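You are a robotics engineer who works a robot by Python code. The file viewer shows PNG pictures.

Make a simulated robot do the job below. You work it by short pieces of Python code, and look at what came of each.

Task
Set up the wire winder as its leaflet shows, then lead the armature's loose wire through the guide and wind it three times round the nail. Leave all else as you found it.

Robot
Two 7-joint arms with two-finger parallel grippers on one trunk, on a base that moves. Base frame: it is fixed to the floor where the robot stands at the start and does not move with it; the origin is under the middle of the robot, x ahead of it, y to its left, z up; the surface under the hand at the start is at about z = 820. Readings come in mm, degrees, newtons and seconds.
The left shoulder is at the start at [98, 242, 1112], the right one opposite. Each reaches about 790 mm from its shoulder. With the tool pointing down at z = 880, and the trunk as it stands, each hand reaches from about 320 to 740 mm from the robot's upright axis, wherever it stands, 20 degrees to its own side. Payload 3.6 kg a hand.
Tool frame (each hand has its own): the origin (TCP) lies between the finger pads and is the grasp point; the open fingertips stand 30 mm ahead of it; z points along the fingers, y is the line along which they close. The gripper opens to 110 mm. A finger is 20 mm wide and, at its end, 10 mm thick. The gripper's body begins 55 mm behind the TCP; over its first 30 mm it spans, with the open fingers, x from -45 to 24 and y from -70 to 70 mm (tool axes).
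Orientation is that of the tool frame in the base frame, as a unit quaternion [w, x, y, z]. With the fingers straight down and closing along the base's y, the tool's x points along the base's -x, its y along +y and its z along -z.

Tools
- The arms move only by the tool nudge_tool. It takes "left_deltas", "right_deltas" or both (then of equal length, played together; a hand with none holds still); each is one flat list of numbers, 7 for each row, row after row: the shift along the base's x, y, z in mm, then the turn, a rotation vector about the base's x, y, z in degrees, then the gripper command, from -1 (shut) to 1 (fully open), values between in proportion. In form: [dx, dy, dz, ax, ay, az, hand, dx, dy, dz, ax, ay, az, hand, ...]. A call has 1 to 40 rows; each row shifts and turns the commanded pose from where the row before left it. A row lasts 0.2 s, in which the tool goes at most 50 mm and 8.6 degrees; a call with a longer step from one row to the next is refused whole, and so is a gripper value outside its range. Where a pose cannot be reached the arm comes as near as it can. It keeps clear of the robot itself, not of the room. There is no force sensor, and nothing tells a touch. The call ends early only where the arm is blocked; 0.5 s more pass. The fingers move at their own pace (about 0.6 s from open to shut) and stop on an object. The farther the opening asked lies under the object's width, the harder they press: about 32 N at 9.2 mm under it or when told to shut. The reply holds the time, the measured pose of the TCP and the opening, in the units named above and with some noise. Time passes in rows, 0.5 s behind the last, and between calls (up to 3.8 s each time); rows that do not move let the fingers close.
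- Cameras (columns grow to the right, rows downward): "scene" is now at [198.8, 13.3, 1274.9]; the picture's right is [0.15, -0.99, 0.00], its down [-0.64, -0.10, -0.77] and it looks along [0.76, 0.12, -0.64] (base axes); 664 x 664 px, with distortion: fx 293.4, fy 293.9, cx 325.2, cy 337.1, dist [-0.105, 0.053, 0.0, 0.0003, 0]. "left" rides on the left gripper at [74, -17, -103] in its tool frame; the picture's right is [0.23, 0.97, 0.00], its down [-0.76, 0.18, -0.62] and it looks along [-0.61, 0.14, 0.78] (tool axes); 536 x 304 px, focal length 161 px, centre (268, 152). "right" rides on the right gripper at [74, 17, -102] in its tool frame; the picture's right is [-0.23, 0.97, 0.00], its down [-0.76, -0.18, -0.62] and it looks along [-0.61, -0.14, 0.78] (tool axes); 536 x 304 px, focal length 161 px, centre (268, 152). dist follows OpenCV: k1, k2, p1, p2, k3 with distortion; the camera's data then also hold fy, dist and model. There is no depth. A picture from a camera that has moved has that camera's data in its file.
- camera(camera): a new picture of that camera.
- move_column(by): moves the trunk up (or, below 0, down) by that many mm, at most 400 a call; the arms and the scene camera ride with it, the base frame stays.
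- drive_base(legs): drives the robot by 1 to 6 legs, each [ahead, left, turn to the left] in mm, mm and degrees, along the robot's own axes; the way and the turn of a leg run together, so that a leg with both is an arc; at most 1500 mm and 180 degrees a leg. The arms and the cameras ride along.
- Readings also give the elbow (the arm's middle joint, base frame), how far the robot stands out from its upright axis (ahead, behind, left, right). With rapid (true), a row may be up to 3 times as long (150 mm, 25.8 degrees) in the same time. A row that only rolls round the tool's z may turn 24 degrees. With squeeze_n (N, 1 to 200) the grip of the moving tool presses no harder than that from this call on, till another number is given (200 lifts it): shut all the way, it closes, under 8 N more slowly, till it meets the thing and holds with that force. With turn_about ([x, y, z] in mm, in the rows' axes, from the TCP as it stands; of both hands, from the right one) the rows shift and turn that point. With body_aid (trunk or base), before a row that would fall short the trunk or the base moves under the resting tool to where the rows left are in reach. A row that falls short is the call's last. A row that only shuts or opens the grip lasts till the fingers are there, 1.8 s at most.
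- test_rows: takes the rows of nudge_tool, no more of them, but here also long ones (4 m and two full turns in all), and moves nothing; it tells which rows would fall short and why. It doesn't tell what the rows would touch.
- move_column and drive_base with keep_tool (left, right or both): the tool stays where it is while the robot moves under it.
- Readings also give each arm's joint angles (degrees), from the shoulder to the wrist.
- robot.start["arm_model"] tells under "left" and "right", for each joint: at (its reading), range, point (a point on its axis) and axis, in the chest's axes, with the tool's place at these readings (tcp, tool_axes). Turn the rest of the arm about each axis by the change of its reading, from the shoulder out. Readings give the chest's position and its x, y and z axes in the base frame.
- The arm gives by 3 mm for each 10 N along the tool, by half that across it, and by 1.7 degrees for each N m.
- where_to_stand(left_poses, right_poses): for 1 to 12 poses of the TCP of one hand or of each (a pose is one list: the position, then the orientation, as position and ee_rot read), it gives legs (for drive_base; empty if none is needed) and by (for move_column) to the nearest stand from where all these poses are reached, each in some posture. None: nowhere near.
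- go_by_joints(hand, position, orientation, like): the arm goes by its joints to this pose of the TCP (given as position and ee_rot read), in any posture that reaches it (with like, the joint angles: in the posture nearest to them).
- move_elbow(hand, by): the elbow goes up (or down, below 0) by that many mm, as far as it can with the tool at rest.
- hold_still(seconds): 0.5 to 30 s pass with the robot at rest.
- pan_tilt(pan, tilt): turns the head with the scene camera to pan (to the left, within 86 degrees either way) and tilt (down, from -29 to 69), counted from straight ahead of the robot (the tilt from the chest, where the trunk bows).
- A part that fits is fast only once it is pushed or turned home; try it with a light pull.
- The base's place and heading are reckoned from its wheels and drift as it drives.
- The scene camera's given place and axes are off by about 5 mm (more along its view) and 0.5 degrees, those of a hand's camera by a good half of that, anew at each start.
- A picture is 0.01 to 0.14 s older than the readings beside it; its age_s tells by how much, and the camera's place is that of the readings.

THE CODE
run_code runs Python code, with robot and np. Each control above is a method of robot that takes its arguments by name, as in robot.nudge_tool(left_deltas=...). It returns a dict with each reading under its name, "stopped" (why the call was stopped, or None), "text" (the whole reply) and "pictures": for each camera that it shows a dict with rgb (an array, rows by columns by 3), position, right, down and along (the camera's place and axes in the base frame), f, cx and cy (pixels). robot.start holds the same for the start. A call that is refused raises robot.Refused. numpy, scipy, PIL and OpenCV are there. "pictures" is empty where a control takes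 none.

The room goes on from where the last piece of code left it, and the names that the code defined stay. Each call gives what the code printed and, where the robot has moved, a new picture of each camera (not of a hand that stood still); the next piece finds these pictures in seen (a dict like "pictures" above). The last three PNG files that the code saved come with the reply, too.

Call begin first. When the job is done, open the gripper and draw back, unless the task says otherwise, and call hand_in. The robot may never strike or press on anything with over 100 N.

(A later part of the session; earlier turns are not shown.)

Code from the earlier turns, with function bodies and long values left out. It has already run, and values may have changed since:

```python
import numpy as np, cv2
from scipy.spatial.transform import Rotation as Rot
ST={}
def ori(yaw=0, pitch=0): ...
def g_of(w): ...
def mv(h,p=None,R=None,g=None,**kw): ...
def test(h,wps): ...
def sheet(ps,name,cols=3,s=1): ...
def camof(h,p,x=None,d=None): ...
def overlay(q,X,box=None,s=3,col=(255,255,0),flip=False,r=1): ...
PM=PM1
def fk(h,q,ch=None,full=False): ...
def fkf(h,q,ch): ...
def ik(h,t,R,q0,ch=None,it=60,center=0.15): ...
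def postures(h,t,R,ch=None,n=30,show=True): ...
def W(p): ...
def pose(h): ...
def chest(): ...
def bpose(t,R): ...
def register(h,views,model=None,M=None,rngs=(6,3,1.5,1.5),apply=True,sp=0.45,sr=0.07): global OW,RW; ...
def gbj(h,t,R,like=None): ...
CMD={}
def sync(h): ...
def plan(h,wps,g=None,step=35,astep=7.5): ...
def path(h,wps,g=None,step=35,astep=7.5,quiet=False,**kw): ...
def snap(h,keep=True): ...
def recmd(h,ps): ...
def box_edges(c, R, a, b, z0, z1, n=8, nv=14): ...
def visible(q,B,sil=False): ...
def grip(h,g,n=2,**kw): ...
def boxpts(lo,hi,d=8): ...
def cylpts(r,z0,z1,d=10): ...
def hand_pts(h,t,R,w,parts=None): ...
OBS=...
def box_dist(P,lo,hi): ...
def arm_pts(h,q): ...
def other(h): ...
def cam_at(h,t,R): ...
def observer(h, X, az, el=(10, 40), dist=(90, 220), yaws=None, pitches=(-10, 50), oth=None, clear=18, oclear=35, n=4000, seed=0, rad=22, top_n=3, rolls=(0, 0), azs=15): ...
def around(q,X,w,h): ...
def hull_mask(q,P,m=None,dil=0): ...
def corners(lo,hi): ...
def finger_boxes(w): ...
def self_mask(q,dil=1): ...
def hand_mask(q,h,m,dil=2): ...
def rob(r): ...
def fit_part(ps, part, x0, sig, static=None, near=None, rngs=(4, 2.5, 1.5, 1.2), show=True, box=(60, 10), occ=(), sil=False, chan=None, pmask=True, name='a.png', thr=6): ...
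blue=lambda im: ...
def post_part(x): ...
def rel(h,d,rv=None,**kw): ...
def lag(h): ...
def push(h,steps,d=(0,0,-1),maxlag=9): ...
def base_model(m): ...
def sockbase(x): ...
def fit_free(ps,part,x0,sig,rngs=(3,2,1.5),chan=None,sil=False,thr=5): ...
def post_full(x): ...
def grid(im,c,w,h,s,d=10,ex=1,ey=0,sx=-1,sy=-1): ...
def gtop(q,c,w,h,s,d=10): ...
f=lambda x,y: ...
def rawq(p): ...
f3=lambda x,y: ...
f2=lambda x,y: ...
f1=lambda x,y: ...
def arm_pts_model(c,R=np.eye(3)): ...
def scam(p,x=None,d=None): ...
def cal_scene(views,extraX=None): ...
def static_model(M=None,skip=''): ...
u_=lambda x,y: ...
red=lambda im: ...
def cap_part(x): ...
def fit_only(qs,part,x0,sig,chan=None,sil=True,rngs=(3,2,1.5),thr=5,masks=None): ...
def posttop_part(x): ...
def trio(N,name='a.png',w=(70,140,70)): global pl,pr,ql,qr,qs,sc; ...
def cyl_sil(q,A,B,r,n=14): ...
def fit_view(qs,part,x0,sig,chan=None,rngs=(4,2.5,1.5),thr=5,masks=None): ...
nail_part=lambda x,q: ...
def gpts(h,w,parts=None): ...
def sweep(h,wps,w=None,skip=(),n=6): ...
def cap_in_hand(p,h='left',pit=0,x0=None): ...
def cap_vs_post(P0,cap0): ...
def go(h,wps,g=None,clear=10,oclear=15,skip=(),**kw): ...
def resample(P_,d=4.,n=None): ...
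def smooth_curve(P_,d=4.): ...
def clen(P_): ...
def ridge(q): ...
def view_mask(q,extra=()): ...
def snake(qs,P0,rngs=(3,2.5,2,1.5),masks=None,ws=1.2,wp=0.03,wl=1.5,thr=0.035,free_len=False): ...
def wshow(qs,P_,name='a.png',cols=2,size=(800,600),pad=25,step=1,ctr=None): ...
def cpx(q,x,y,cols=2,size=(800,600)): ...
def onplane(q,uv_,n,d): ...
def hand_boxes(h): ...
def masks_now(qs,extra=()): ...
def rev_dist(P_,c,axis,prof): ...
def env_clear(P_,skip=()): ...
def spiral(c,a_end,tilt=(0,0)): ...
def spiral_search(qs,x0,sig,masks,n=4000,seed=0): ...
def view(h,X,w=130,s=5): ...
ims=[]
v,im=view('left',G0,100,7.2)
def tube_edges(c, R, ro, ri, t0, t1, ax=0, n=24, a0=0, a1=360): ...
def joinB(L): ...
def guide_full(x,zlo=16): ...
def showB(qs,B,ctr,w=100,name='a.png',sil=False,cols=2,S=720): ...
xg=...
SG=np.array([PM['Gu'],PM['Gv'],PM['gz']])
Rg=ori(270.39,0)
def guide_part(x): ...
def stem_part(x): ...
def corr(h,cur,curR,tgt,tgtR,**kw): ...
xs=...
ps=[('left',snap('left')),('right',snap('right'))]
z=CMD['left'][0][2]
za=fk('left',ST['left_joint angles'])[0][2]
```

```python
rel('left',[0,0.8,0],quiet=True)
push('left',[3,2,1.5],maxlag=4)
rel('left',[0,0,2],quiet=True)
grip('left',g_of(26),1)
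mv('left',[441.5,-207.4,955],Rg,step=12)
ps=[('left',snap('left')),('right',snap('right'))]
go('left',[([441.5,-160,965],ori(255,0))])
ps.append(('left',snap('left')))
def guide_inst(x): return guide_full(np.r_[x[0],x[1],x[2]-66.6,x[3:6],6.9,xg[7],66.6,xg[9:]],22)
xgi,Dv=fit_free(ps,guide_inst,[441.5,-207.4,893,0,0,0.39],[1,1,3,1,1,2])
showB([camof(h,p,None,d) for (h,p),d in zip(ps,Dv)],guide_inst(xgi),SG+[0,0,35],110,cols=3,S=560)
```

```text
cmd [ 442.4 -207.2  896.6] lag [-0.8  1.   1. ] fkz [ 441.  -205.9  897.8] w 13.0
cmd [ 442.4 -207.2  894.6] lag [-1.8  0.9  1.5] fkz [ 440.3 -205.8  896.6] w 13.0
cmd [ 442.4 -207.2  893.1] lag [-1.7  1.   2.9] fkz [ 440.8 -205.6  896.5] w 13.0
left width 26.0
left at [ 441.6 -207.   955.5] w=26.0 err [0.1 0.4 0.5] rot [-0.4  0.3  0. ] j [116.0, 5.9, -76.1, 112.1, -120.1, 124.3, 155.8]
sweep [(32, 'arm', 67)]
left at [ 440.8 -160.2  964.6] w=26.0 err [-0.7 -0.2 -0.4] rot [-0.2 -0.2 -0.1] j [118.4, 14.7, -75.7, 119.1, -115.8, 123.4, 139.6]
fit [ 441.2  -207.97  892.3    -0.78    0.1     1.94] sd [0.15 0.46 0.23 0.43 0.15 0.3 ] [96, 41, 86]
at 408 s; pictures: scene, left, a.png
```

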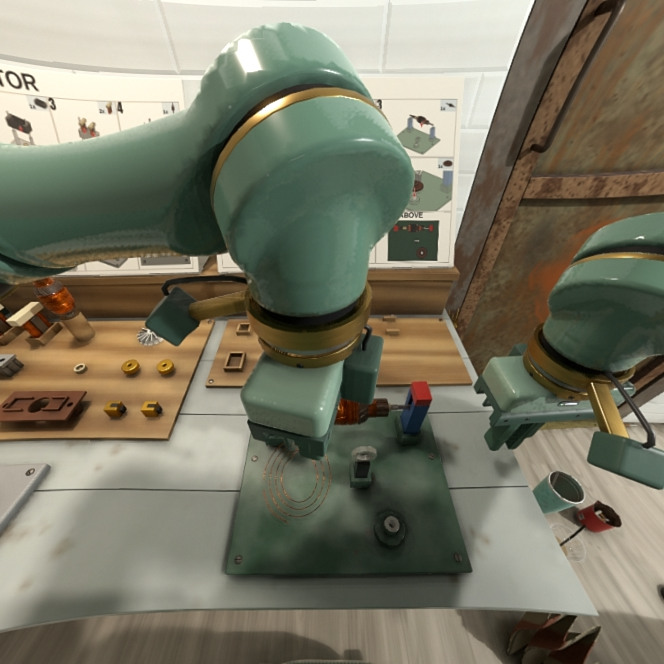

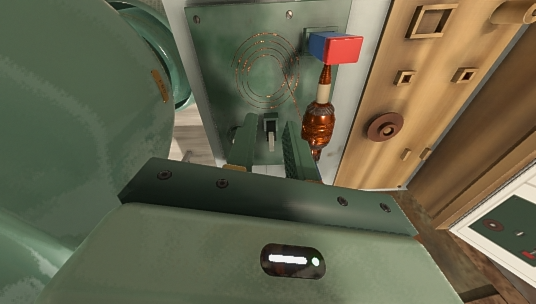

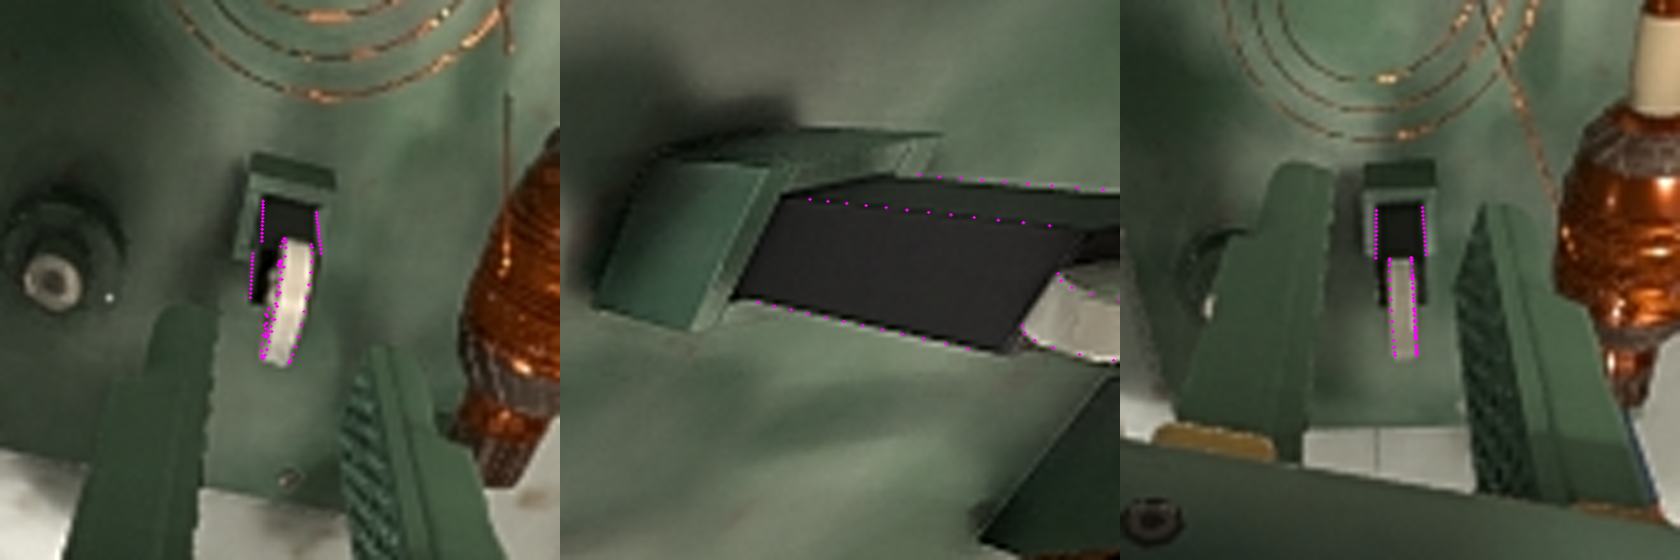

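```python
OBS['guide']=([434,-221,820],[449,-194,906])
go('left',[([450,-100,1000],ori(200,0)),([470,20,1000],ori(120,0)),([470,20,1000],ori(45,0)),([470,20,1000],ori(0,0))],astep=12)
D0=np.array([626,-223.4,840])
dv=[];ims=[]
go('right',[([480,-376,980],ori(0,0)),([620,-300,975],ori(0,0)),([660,-275,900],ori(0,0))],g=1)
v,im=view('right',D0,110,6.5);dv.append(v);ims.append(im)
go('right',[([640,-226,915],ori(-10,0))])
v,im=view('right',D0,110,6.5);dv.append(v);ims.append(im)
go('right',[([626,-226,915],ori(-80,0))])
v,im=view('right',D0,110,6.5);dv.append(v);ims.append(im)
sheet(ims,'a.png',2)
```

```text
sweep [(44, 'postL', 113), (52, 'postL', 170), (98, 'kit2c', 231), (94, 'kit2c', 251)]
Traceback (most recent call last):
  File "code126", line 2, in <module>
    go('left',[([450,-100,1000],ori(200,0)),([470,20,1000],ori(120,0)),([470,20,1000],ori(45,0)),([470,20,1000],ori(0,0))],astep=12)
    ~~^^^^^^^^^^^^^^^^^^^^^^^^^^^^^^^^^^^^^^^^^^^^^^^^^^^^^^^^^^^^^^^^^^^^^^^^^^^^^^^^^^^^^^^^^^^^^^^^^^^^^^^^^^^^^^^^^^^^^^^^^^^^^^
  File "code94", line 8, in go
    return path(h,wps,g,**kw)
  File "code38", line 16, in path
    r=send(h,rows,**kw); CMD[h]=(p,R)
  File "code7", line 19, in send
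    r=robot.nudge_tool(**{h+'_deltas':flat(rows[i:i+40])},**kw); upd(r); LAST['r']=r
Refused: row 1 steps farther than a row can; nothing moved
at 408 s; pictures: scene
```

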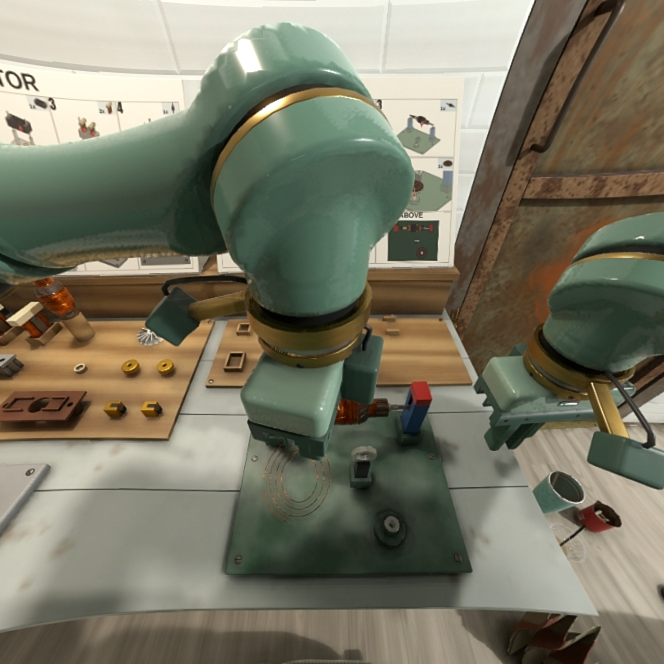

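```python
go('left',[([450,-100,1000],ori(200,0)),([470,20,1000],ori(120,0)),([470,20,1000],ori(45,0)),([470,20,1000],ori(0,0))])
D0=np.array([626,-223.4,840])
dv=[];ims=[]
go('right',[([480,-376,980],ori(0,0)),([620,-300,975],ori(0,0)),([660,-275,900],ori(0,0))],g=1)
v,im=view('right',D0,110,6.5);dv.append(v);ims.append(im)
go('right',[([640,-226,915],ori(-10,0))])
v,im=view('right',D0,110,6.5);dv.append(v);ims.append(im)
go('right',[([626,-226,915],ori(-80,0))])
v,im=view('right',D0,110,6.5);dv.append(v);ims.append(im)
sheet(ims,'a.png',2)
```

```text
sweep [(44, 'postL', 113), (52, 'postL', 170), (98, 'kit2c', 231), (94, 'kit2c', 251)]
left at [466.8  23.1 999.6] w=26.0 err [-3.2  3.1 -0.4] rot [-0.2 -0.2 -0.1] j [139.7, 51.8, -92.4, 128.2, -100.0, 117.3, -141.8]
sweep [(21, 'postR', 262), (27, 'postR', 213), (17, 'tdisc', 205)]
right at [ 661.4 -275.7  899.4] w=109.0 err [ 1.4 -0.7 -0.6] rot [0.  0.  0.3] j [117.4, 22.2, -94.4, 81.8, -116.8, 110.2, -157.2]
sweep [(20, 'tdisc', 141)]
right at [ 638.6 -226.5  914. ] w=109.0 err [-1.4 -0.5 -1. ] rot [-0.1  0.1 -0.3] j [118.2, 16.3, -92.1, 82.4, -117.3, 112.7, -141.1]
sweep [(34, 'tdisc', 124)]
right at [ 625.8 -227.4  914.7] w=109.0 err [-0.2 -1.4 -0.3] rot [-0.1  0.3  0.2] j [112.9, 17.5, -84.1, 86.3, -126.9, 120.8, -72.6]
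at 422 s; pictures: scene, right, left, a.png
```

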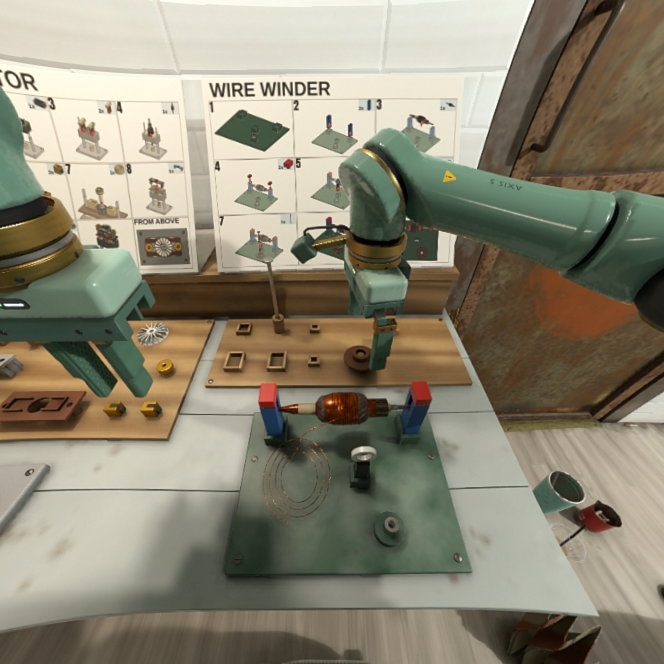

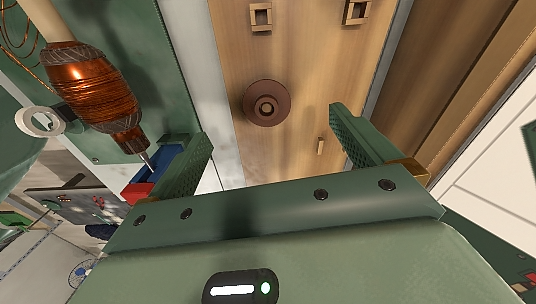

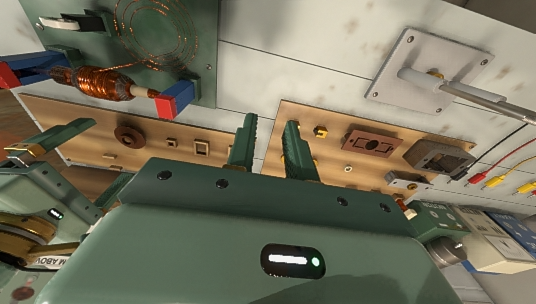

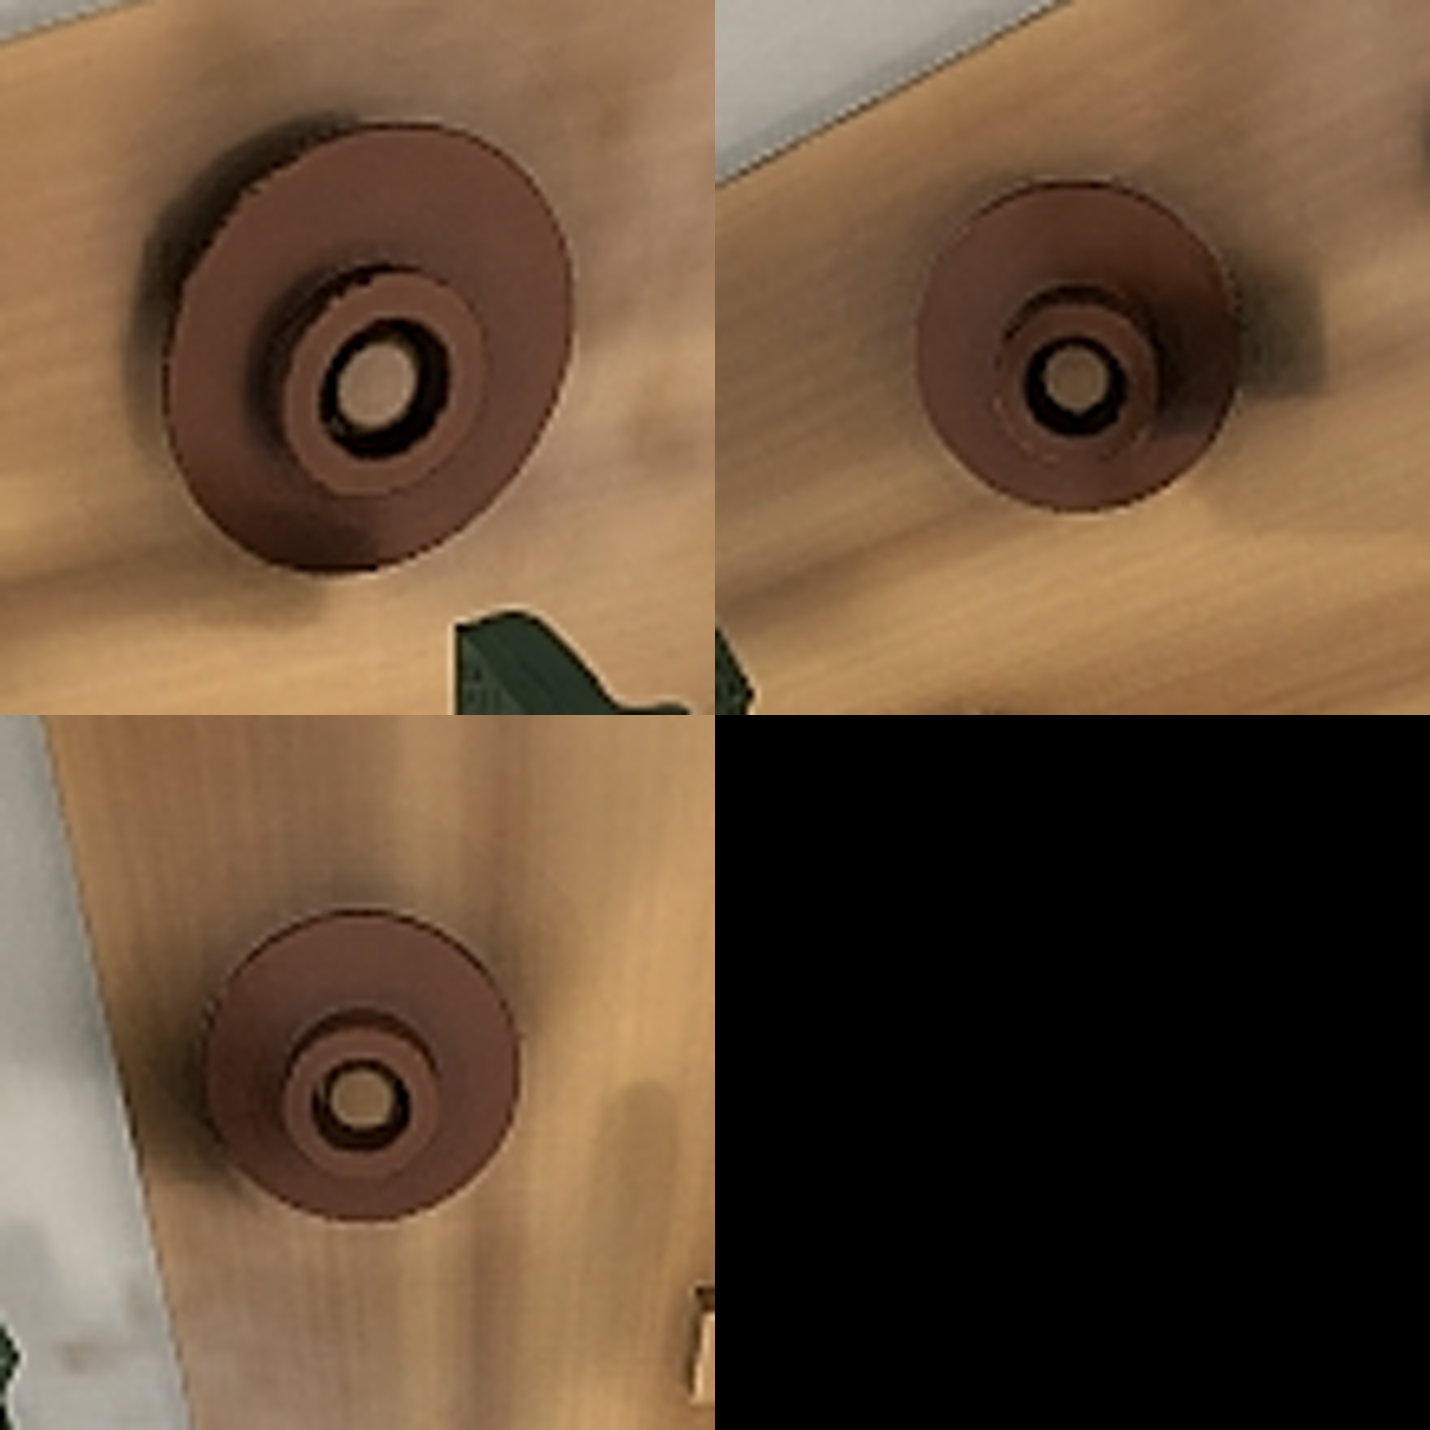

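```python
def disc_full(x):
    # x: centre of flange top, rotvec(2), R flange, thick, hub ro, ri, hub h
    R=Rot.from_rotvec([x[3],x[4],0],degrees=True).as_matrix();c=np.array(x[:3],float)
    A=tube_edges(c,R,x[5],None,-x[6],0,2,40)
    H=tube_edges(c,R,x[7],x[8],0,x[9],2,24)
    k=np.ones(len(H[0]),bool);k[24:48]=False
    H=[h_[k] for h_ in H]
    H[2][:24]=H[3][:24]
    return joinB([A,H])
dv2=dv+[('left',snap('left'))]
qs_=[camof(h,p) for h,p in dv2]
xd=fit_only(qs_,disc_full,[626,-223.4,842,0,0,26,3,12,7.4,10],[3,3,5,.5,.5,2,2,2,1,4],sil=False,rngs=(3,2,1.5,1.2,1.2),thr=4)
showB(qs_,disc_full(xd),D0,90)
```

```text
fit [ 626.44 -223.63  840.83   -0.08   -0.23   27.04    0.83   12.5     7.99   11.42] sd [0.05 0.05 0.17 0.25 0.28 0.05 0.41 0.06 0.06 0.23] [101, 105, 112, 101]
at 422 s; pictures: a.png
```

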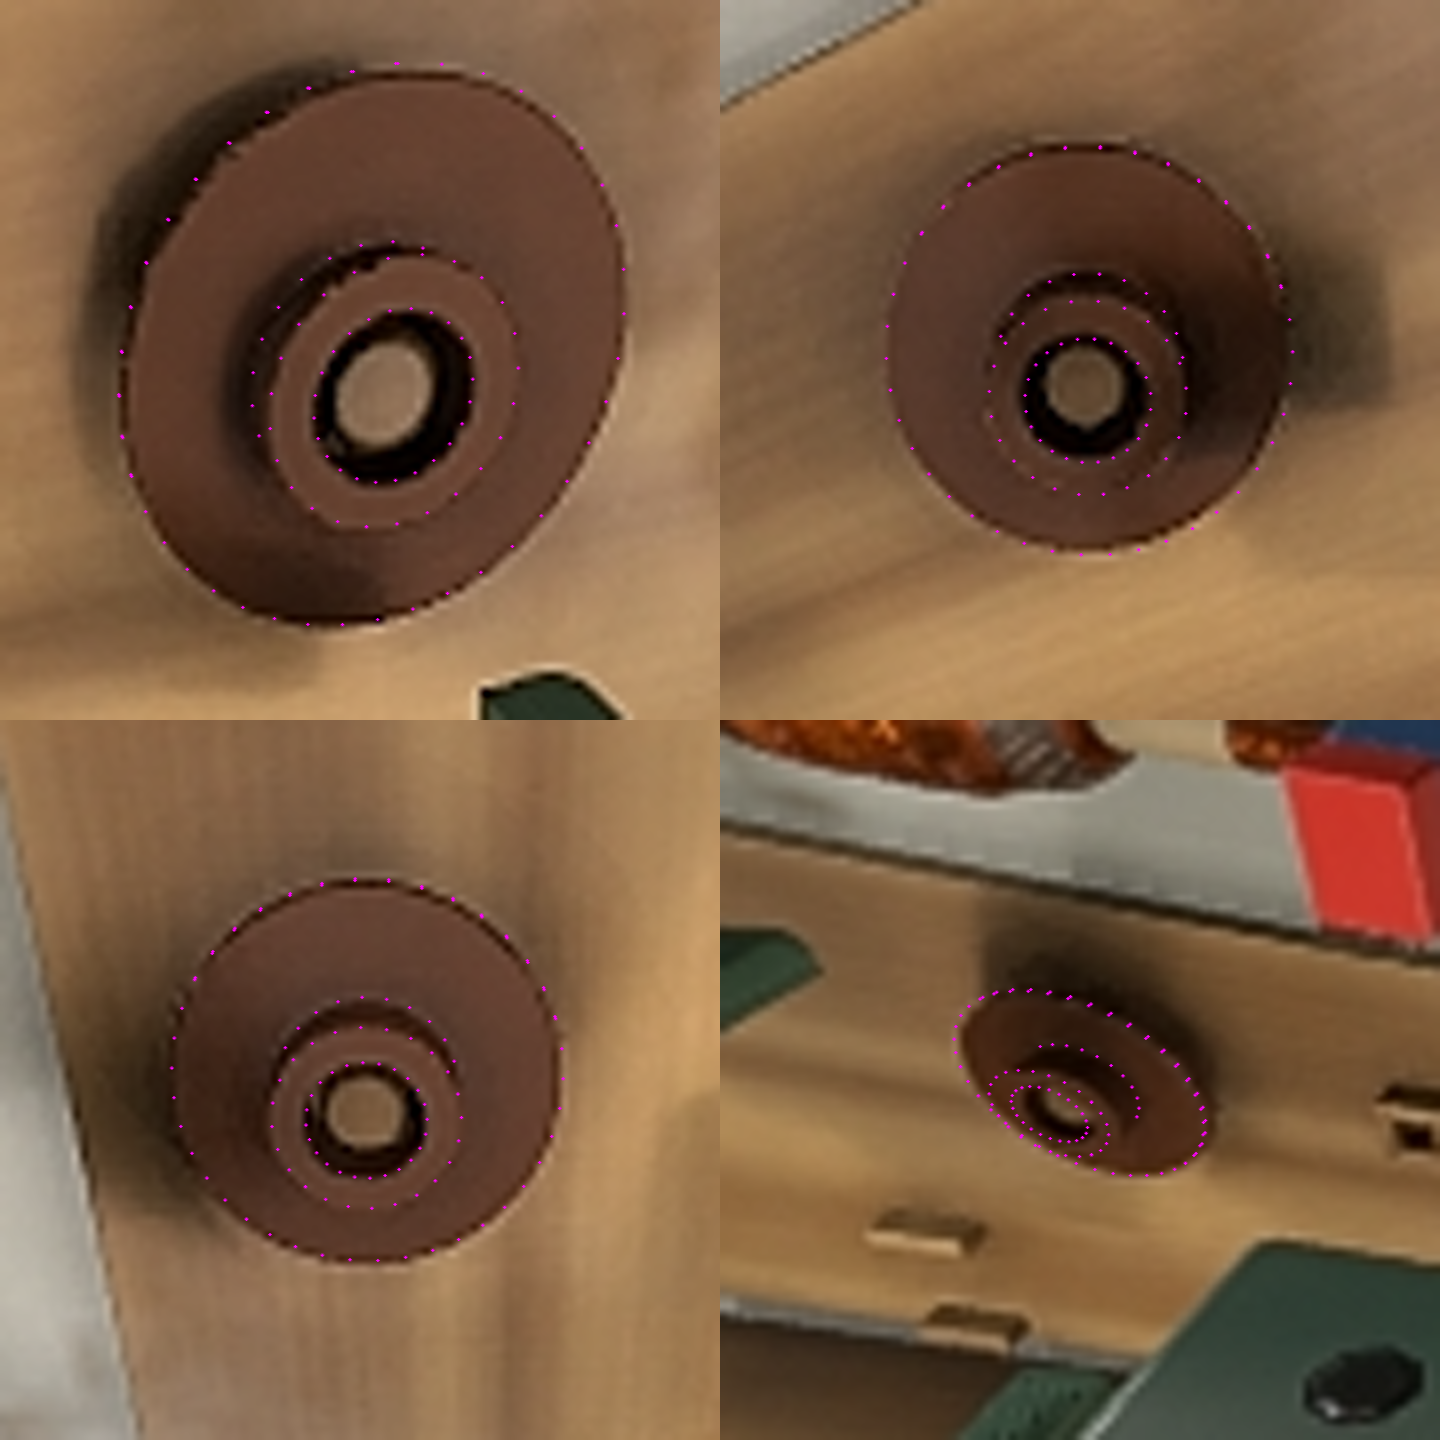

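```python
Rd=ori(-90,0)
mv('right',[626.4,-223.6,895],Rd,g=g_of(38))
mv('right',[626.4,-223.6,874],Rd,step=10)
v,im1=view('right',D0,90,8)
print(lag('right'))
grip('right',g_of(26),1);grip('right',-1,1)
v,im2=view('right',D0,90,8)
mv('right',[626.4,-223.6,896],Rd,step=7)
mv('right',[626.4,-223.6,930],Rd,step=20)
v,im3=view('right',D0+[0,0,56],90,8)
OBS.pop('tdisc')
sheet([im1,im2,im3],'a.png',2)
```

```text
right at [ 626.6 -222.7  895.6] w=38.3 err [0.2 0.9 0.6] rot [ 0.   0.  -0.2] j [109.8, 17.2, -83.5, 86.6, -129.5, 120.0, -61.5]
right at [ 626.1 -225.4  874.1] w=38.3 err [-0.3 -1.8  0.1] rot [-0.1  0.1 -0.2] j [106.4, 17.6, -82.8, 87.4, -132.2, 119.4, -61.2]
[-0.05 -2.6   0.  ]
right width 26.4
right width 24.8
right at [ 626.  -224.5  896.1] w=24.8 err [-0.4 -0.9  0.1] rot [-0.1  0.1 -0.2] j [109.2, 17.3, -82.6, 86.8, -130.6, 121.2, -62.3]
right at [ 627.  -224.8  929.9] w=24.8 err [ 0.6 -1.2 -0.1] rot [ 0.   0.  -0.2] j [113.5, 16.7, -82.5, 84.9, -128.4, 123.8, -64.5]
at 427 s; pictures: scene, right, a.png
```

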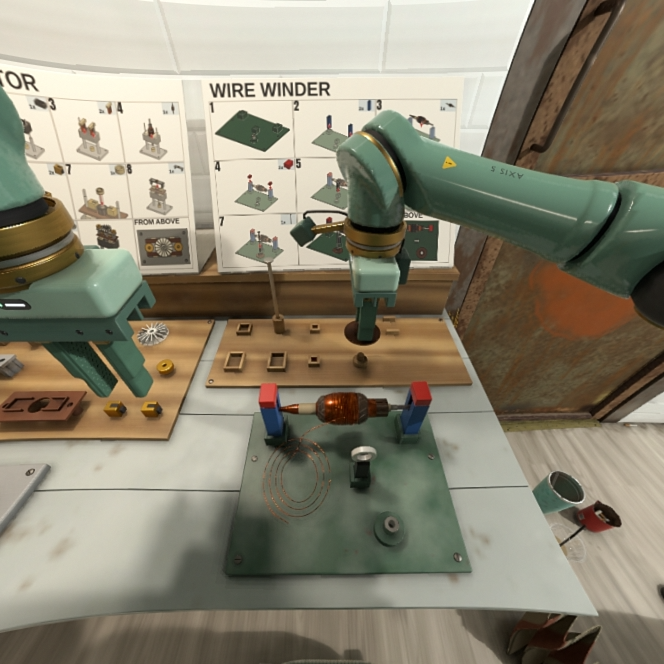

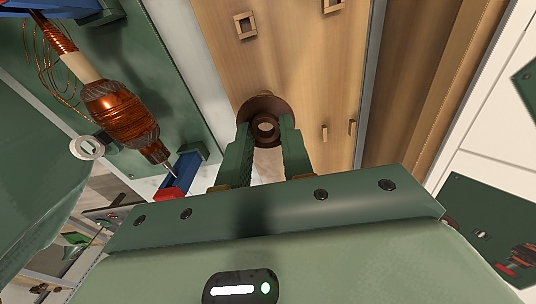

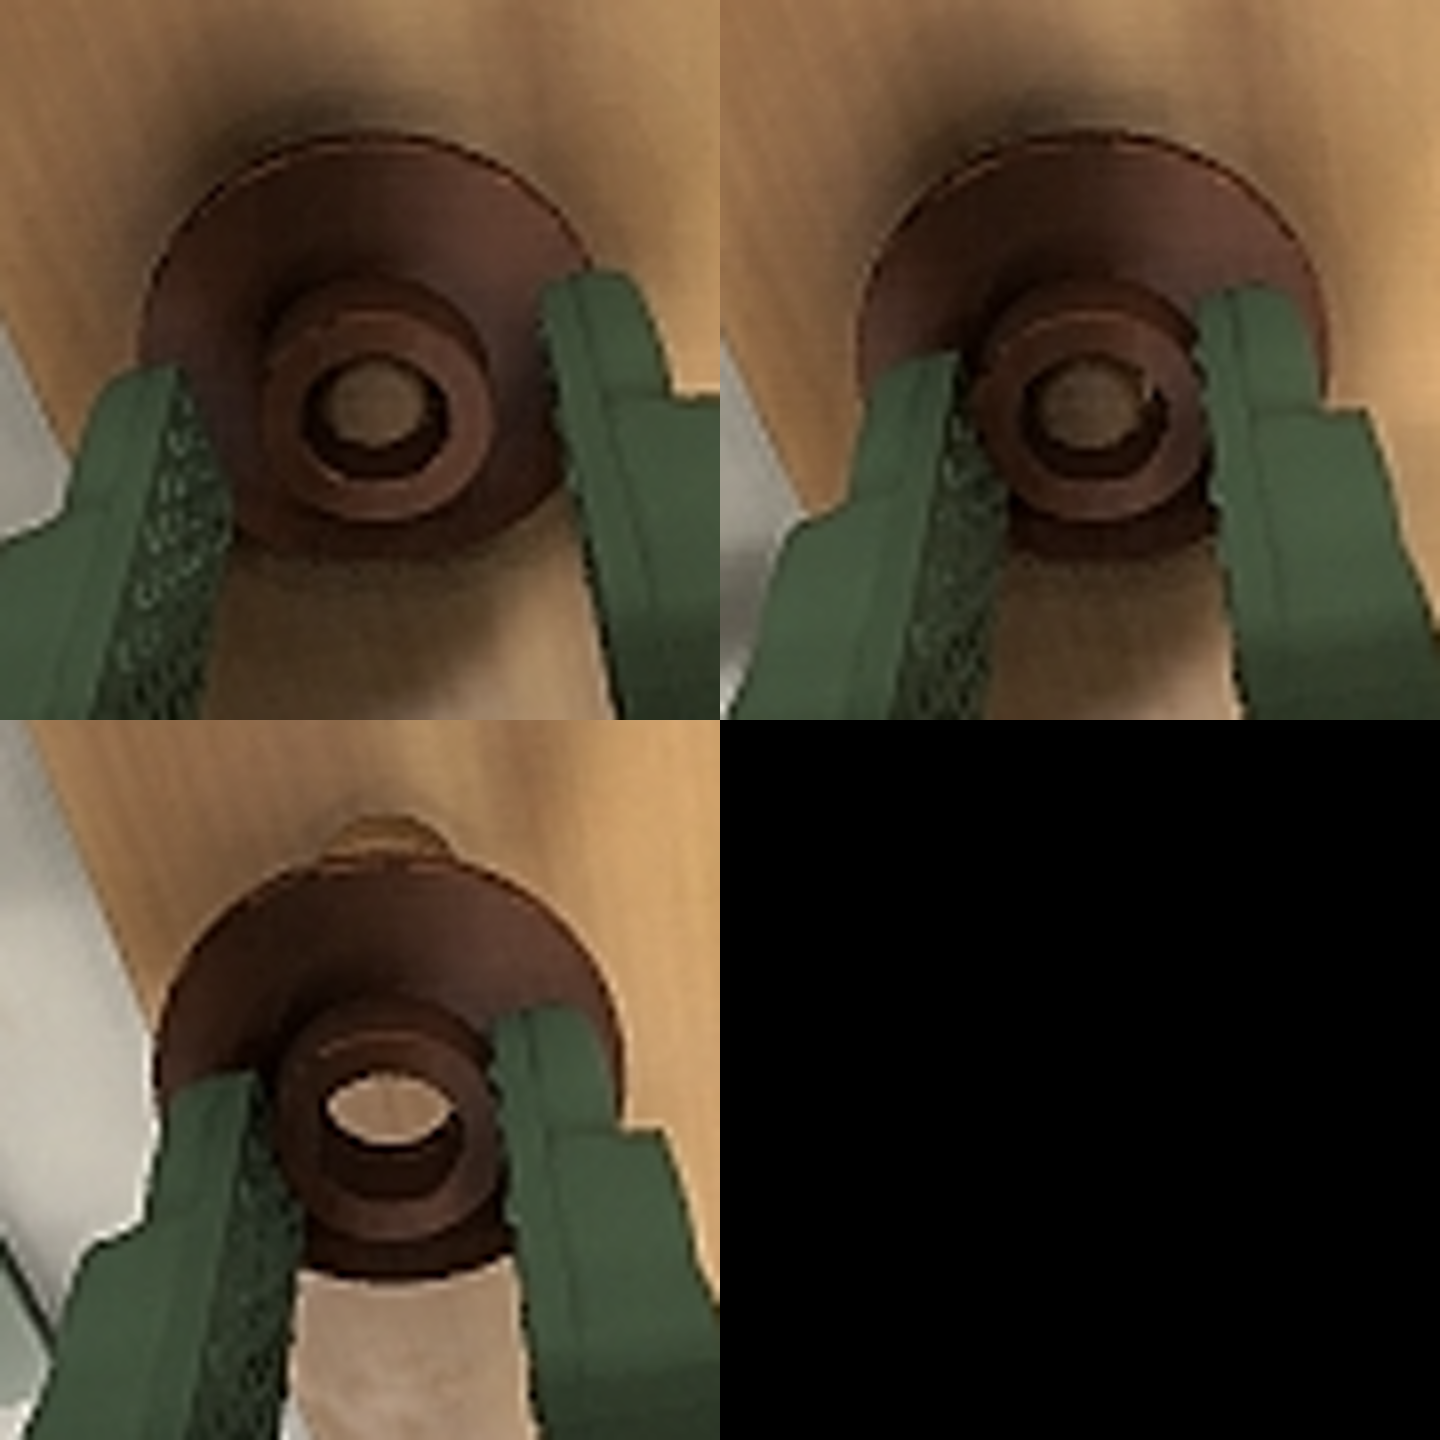

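```python
SN=np.array([PM['Nu'],PM['Nv'],PM['nz']])
print(chest()[0] if isinstance(chest(),tuple) else chest())
for yw in(-90,-135,-180):
    q0=np.array(ST['right_joint angles'],float);q0[6]+=-(yw+90)
    q,err,mar,el=ik('right',SN+[0,0,25],ori(yw,0),q0);print(yw,q.round(0),err,mar)
    print(test('right',[([600,-230,1000],Rd),(SN+[0,0,140],ori(yw,0)),(SN+[0,0,20],ori(yw,0))]))
o=observer('left',SN+[0,0,0],-90,el=(15,45),dist=(120,260),yaws=(-30,60),pitches=(-25,30),oth=[(SN+[0,0,45],Rd),(SN+[0,0,20],Rd)],azs=30,n=6000,rad=32,oclear=25,clear=30)
```

```text
[ 175.69 -172.32 1041.3 ]
-90 [ 117.   22.  -89.  139. -115.  104.   -6.] 2.2209750107281118e-13 4.933210011366555
every row is in reach
{'stopped': None, 'text': 'every row is in reach', 'every row is in reach': '', 'pictures': {}}
-135 [ 117.   22.  -89.  139. -115.  104.   39.] 3.38457648036363e-13 4.939650637687521
every row is in reach
{'stopped': None, 'text': 'every row is in reach', 'every row is in reach': '', 'pictures': {}}
-180 [ 116.   22.  -89.  139. -115.  105.   84.] 5.636404882360408e-13 4.934446609650024
every row is in reach
{'stopped': None, 'text': 'every row is in reach', 'every row is in reach': '', 'pictures': {}}
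1.5 [440. -38. 902.] [-14. -12.   0.] [45. 73.] env 37 postL oth 26 [ 126.   39.  -98.  130.  -99.  105. -139.]
at 427 s; pictures: scene
```

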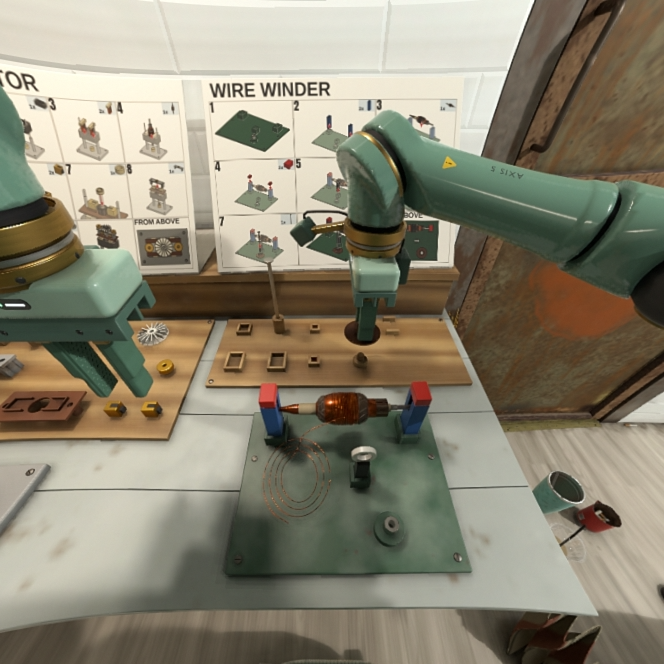

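```python
Rd=ori(-120,0)
go('right',[([600,-230,1000],ori(-90,0)),(SN+[0,0,148],Rd),(SN+[0,0,41],Rd)],step=25)
go('left',[([440,-30,960],ori(-10,-8)),([440,-40,902],ori(-14,-12))],g=g_of(10))
def disc_part(x): return disc_full(np.r_[x[:5],x[5],x[6],xd[7:]])
ps=[('right',snap('right')),('left',snap('left'))]
def static2(skip='LRG'):
    B=static_model(skip=skip);return B
xs,Dv=fit_part(ps,disc_part,np.r_[SN+[0,0,8],0,0,27,2],[3,3,3,1,1,.3,1],static=static2(),near=SN,box=(90,10),thr=4)
```

```text
sweep [(79, 'tnailh', 133), (51, 'postR', 91), (10, 'boss', 102)]
right at [ 386.2 -234.9  893. ] w=24.8 err [ 1.4 -0.2  0. ] rot [-0.1 -0.   0.4] j [102.1, 19.3, -73.5, 138.4, -130.1, 130.7, 11.0]
sweep [(60, 'postL', 53), (31, 'postL', 35)]
left at [439.1 -37.9 902.6] w=9.6 err [-0.9  2.1  0.6] rot [ 0.1 -0.2 -0. ] j [125.1, 38.7, -96.6, 129.6, -99.2, 106.5, -138.5]
fit [ 387.25 -233.69  861.83   -0.66    0.22   27.06    2.33] sd [0.15 0.26 0.35 0.27 0.36 0.08 0.16] n [(97, 82), (143, 56)]
Dv [[ 0.33 -0.38 -0.19  0.05  0.01  0.06]
 [-0.11  0.51  0.91 -0.14  0.07 -0.08]]
at 432 s; pictures: scene, right, left, a.png
```

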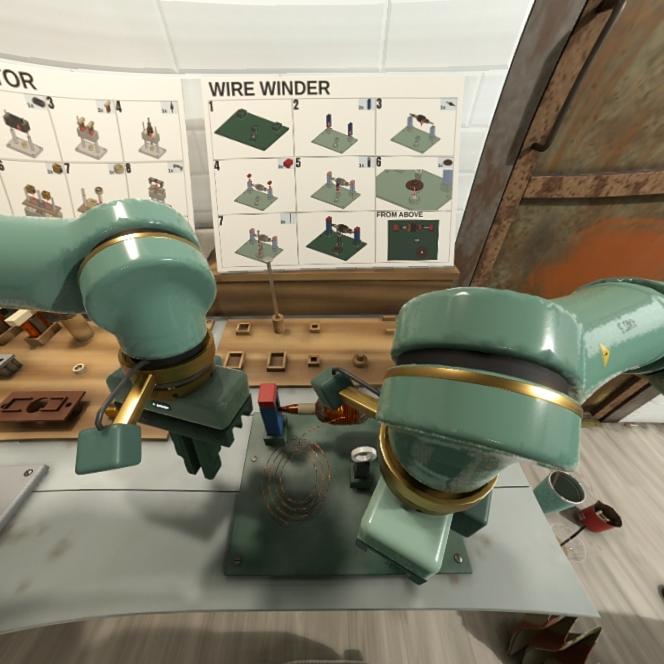

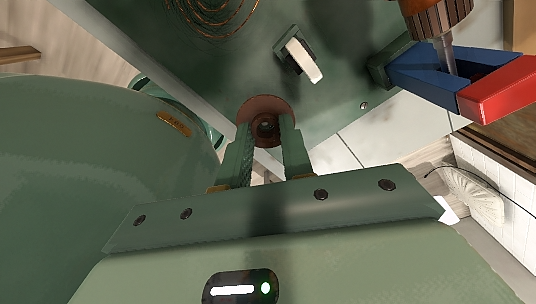

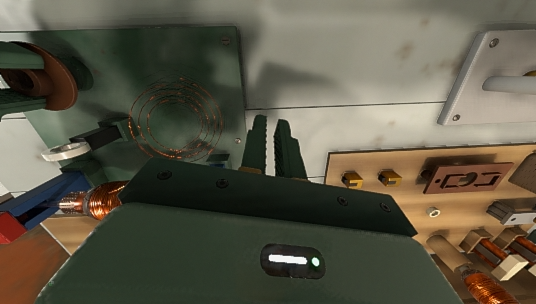

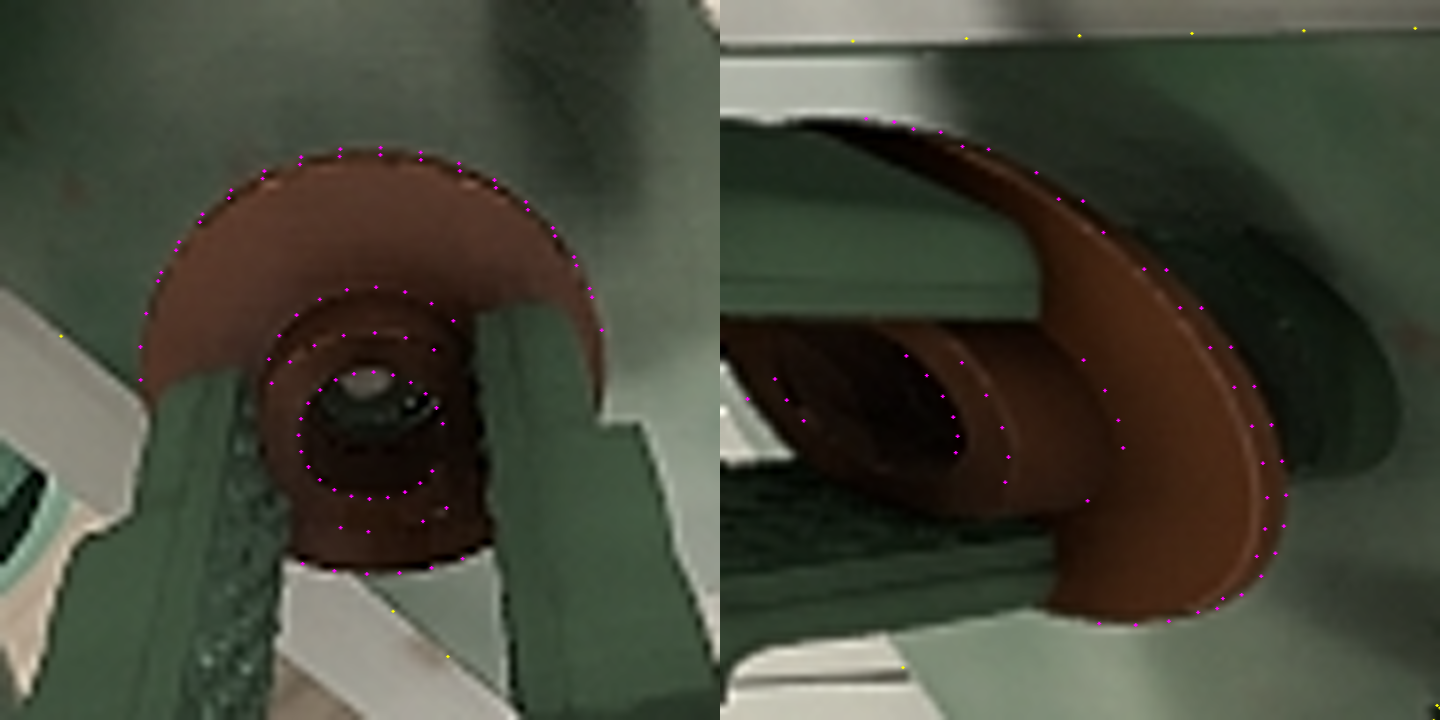

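```python
corr('right',xs[:3],[-0.4,0.1,0],SN+[0,0,5],[0,0,0],step=5)
ps=[('right',snap('right')),('left',snap('left'))]
xs,Dv=fit_part(ps,disc_part,np.r_[SN+[0,0,5],0,0,27,2.6],[3,3,3,1,1,.3,1],static=static2(),near=SN,box=(90,10),thr=4,rngs=(3,2,1.5,1.2))
```

```text
right at [ 383.4 -236.   887.6] w=24.8 err [ 1.1 -0.1 -0.5] rot [-0.1  0.2 -0.2] j [101.1, 19.8, -73.8, 139.4, -130.9, 130.2, 11.9]
fit [ 385.32 -234.62  856.94   -0.13    0.29   26.89   -0.09] sd [0.16 0.25 0.36 0.25 0.37 0.09 0.16] n [(102, 85), (136, 60)]
Dv [[ 0.23 -1.    0.62  0.02 -0.08  0.07]
 [ 0.57  0.51  1.15 -0.22  0.1   0.01]]
at 433 s; pictures: scene, right, a.png
```

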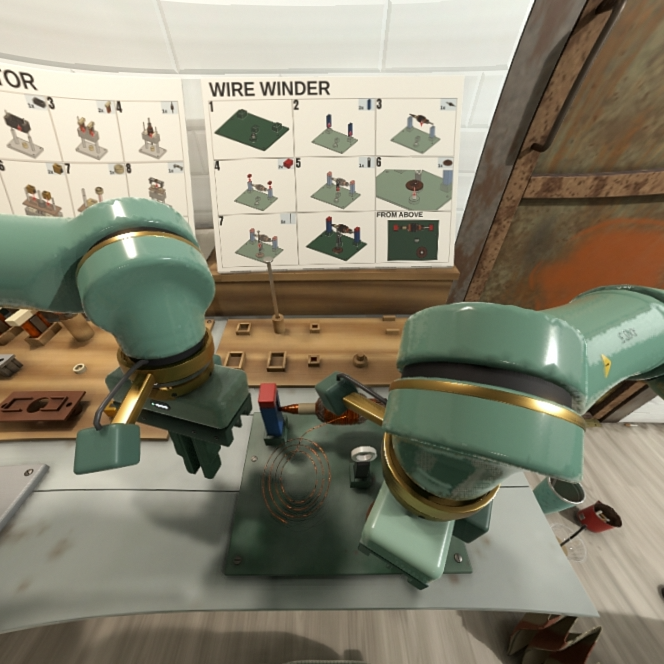

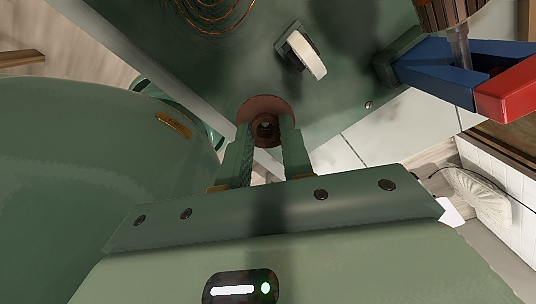

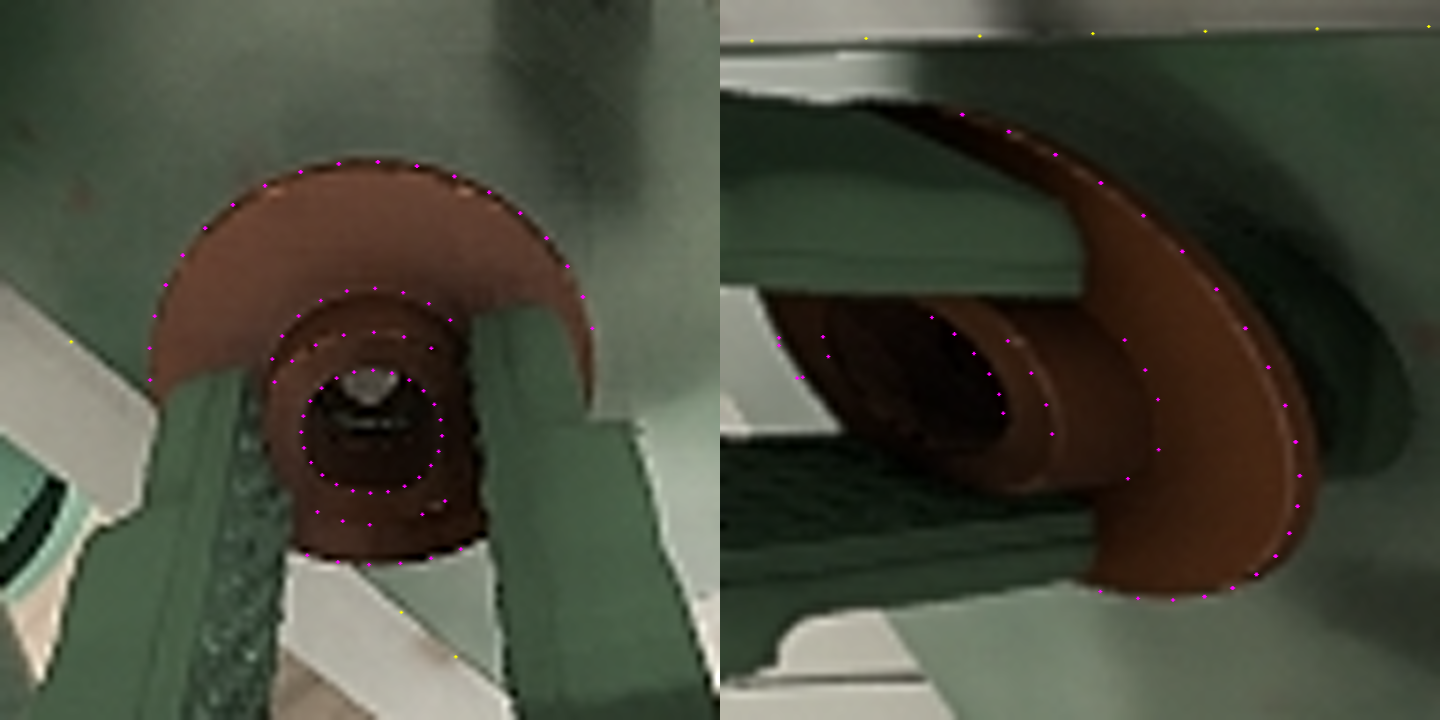

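```python
rel('right',[-0.4,-0.1,0],quiet=True)
push('right',[2,2,2,3,3,2,2,2,2],maxlag=3.2)
ps=[('right',snap('right')),('left',snap('left'))]
xs,Dv=fit_part(ps,disc_part,np.r_[SN+[0,0,-10],0,0,27,3],[3,3,3,1,1,.3,.1],static=static2(),near=SN,box=(90,10),thr=4,rngs=(3,2,1.5,1.2))
```

```text
cmd [ 381.9 -236.   886.1] lag [0.  0.  1.2] fkz [ 381.4 -236.5  887.6] w 24.8
cmd [ 381.9 -236.   884.1] lag [-0.2 -0.2  3. ] fkz [ 381.1 -236.8  887.3] w 24.8
cmd [ 381.9 -236.   882.1] lag [-0.  -0.9  4.9] fkz [ 381.6 -238.1  887.4] w 24.9
fit [ 385.82 -235.71  841.6     0.03   -2.03   26.89    2.96] sd [0.18 0.28 0.43 0.55 0.56 0.12 0.1 ] n [(98, 53), (138, 33)]
Dv [[ 0.05 -0.65  0.51 -0.06  0.04 -0.01]
 [ 0.44 -0.4   0.98 -0.14  0.02  0.02]]
at 436 s; pictures: scene, a.png
```

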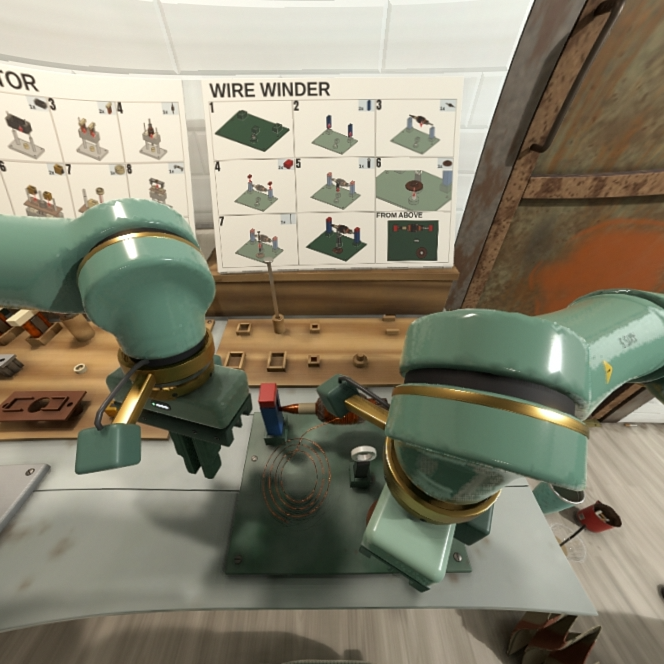

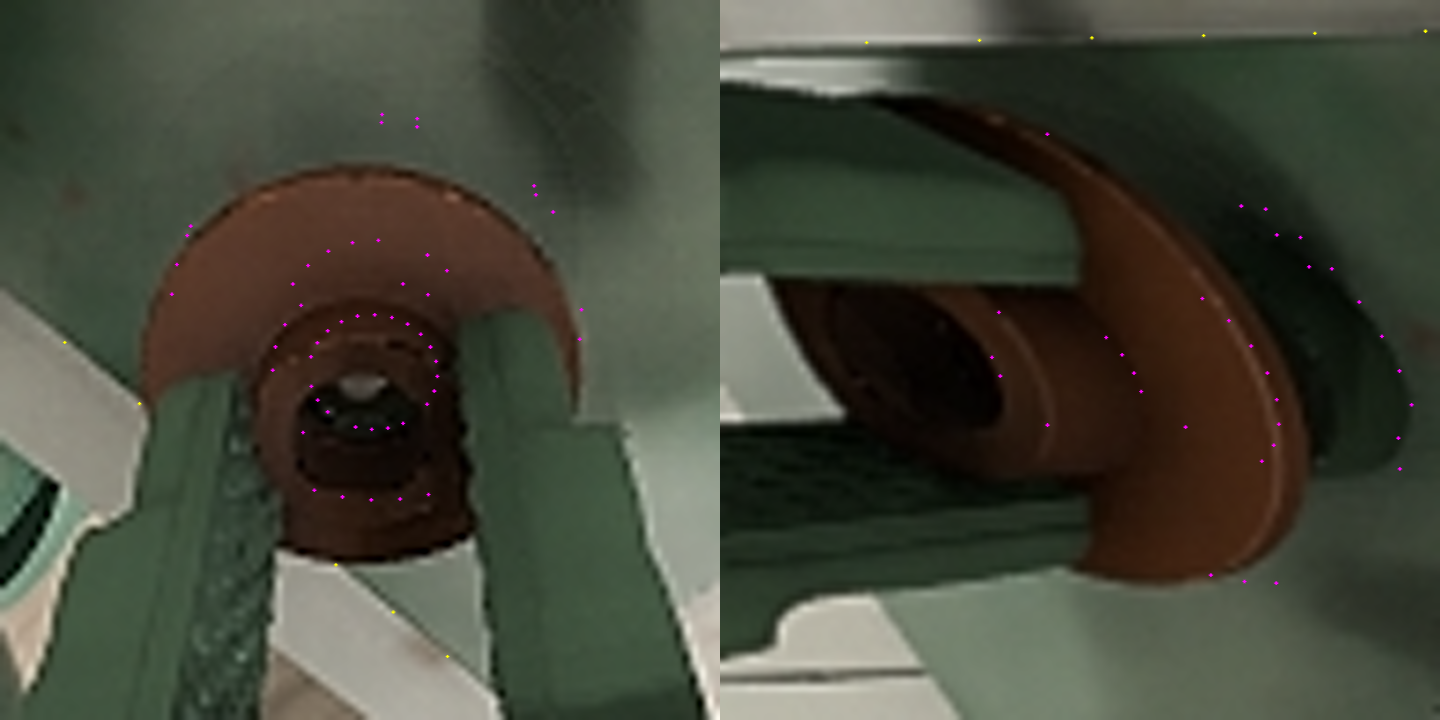

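```python
mv('right',CMD['right'][0]+[0,0,16],step=4)
ps=[('right',snap('right')),('left',snap('left'))]
def bright(q,X,w,S=800,g=0.6):
    im=overlay(q,None,around(q,X,w,w),S/w);im=cv2.resize(im,(S,S));return (255*(im/255.)**g).astype(np.uint8)
xs,Dv=fit_part(ps,disc_part,np.r_[SN+[-1,-1,15.5],0,0,27,4],[3,3,3,3,3,.3,1],static=static2(),near=SN,box=(90,10),thr=4,rngs=(4,3,2,1.5,1.2))
sheet([bright(camof(*ps[0]),SN+[0,0,15],70),bright(camof(*ps[1]),SN+[0,0,5],130)],'b.png',2)
```

```text
right at [ 382.7 -237.3  897.9] w=24.8 err [ 0.7 -1.3 -0.2] rot [ 0.   0.3 -0.2] j [101.4, 19.5, -71.9, 139.3, -130.3, 132.0, 11.1]
fit [ 383.9  -235.79  865.99    2.62   -1.4    27.      2.51] sd [0.15 0.26 0.36 0.39 0.36 0.08 0.14] n [(97, 81), (141, 52)]
Dv [[-0.03 -0.63  0.62  0.02 -0.01  0.06]
 [ 0.5   0.11  1.2  -0.2   0.03 -0.  ]]
at 437 s; pictures: scene, right, a.png, b.png
```

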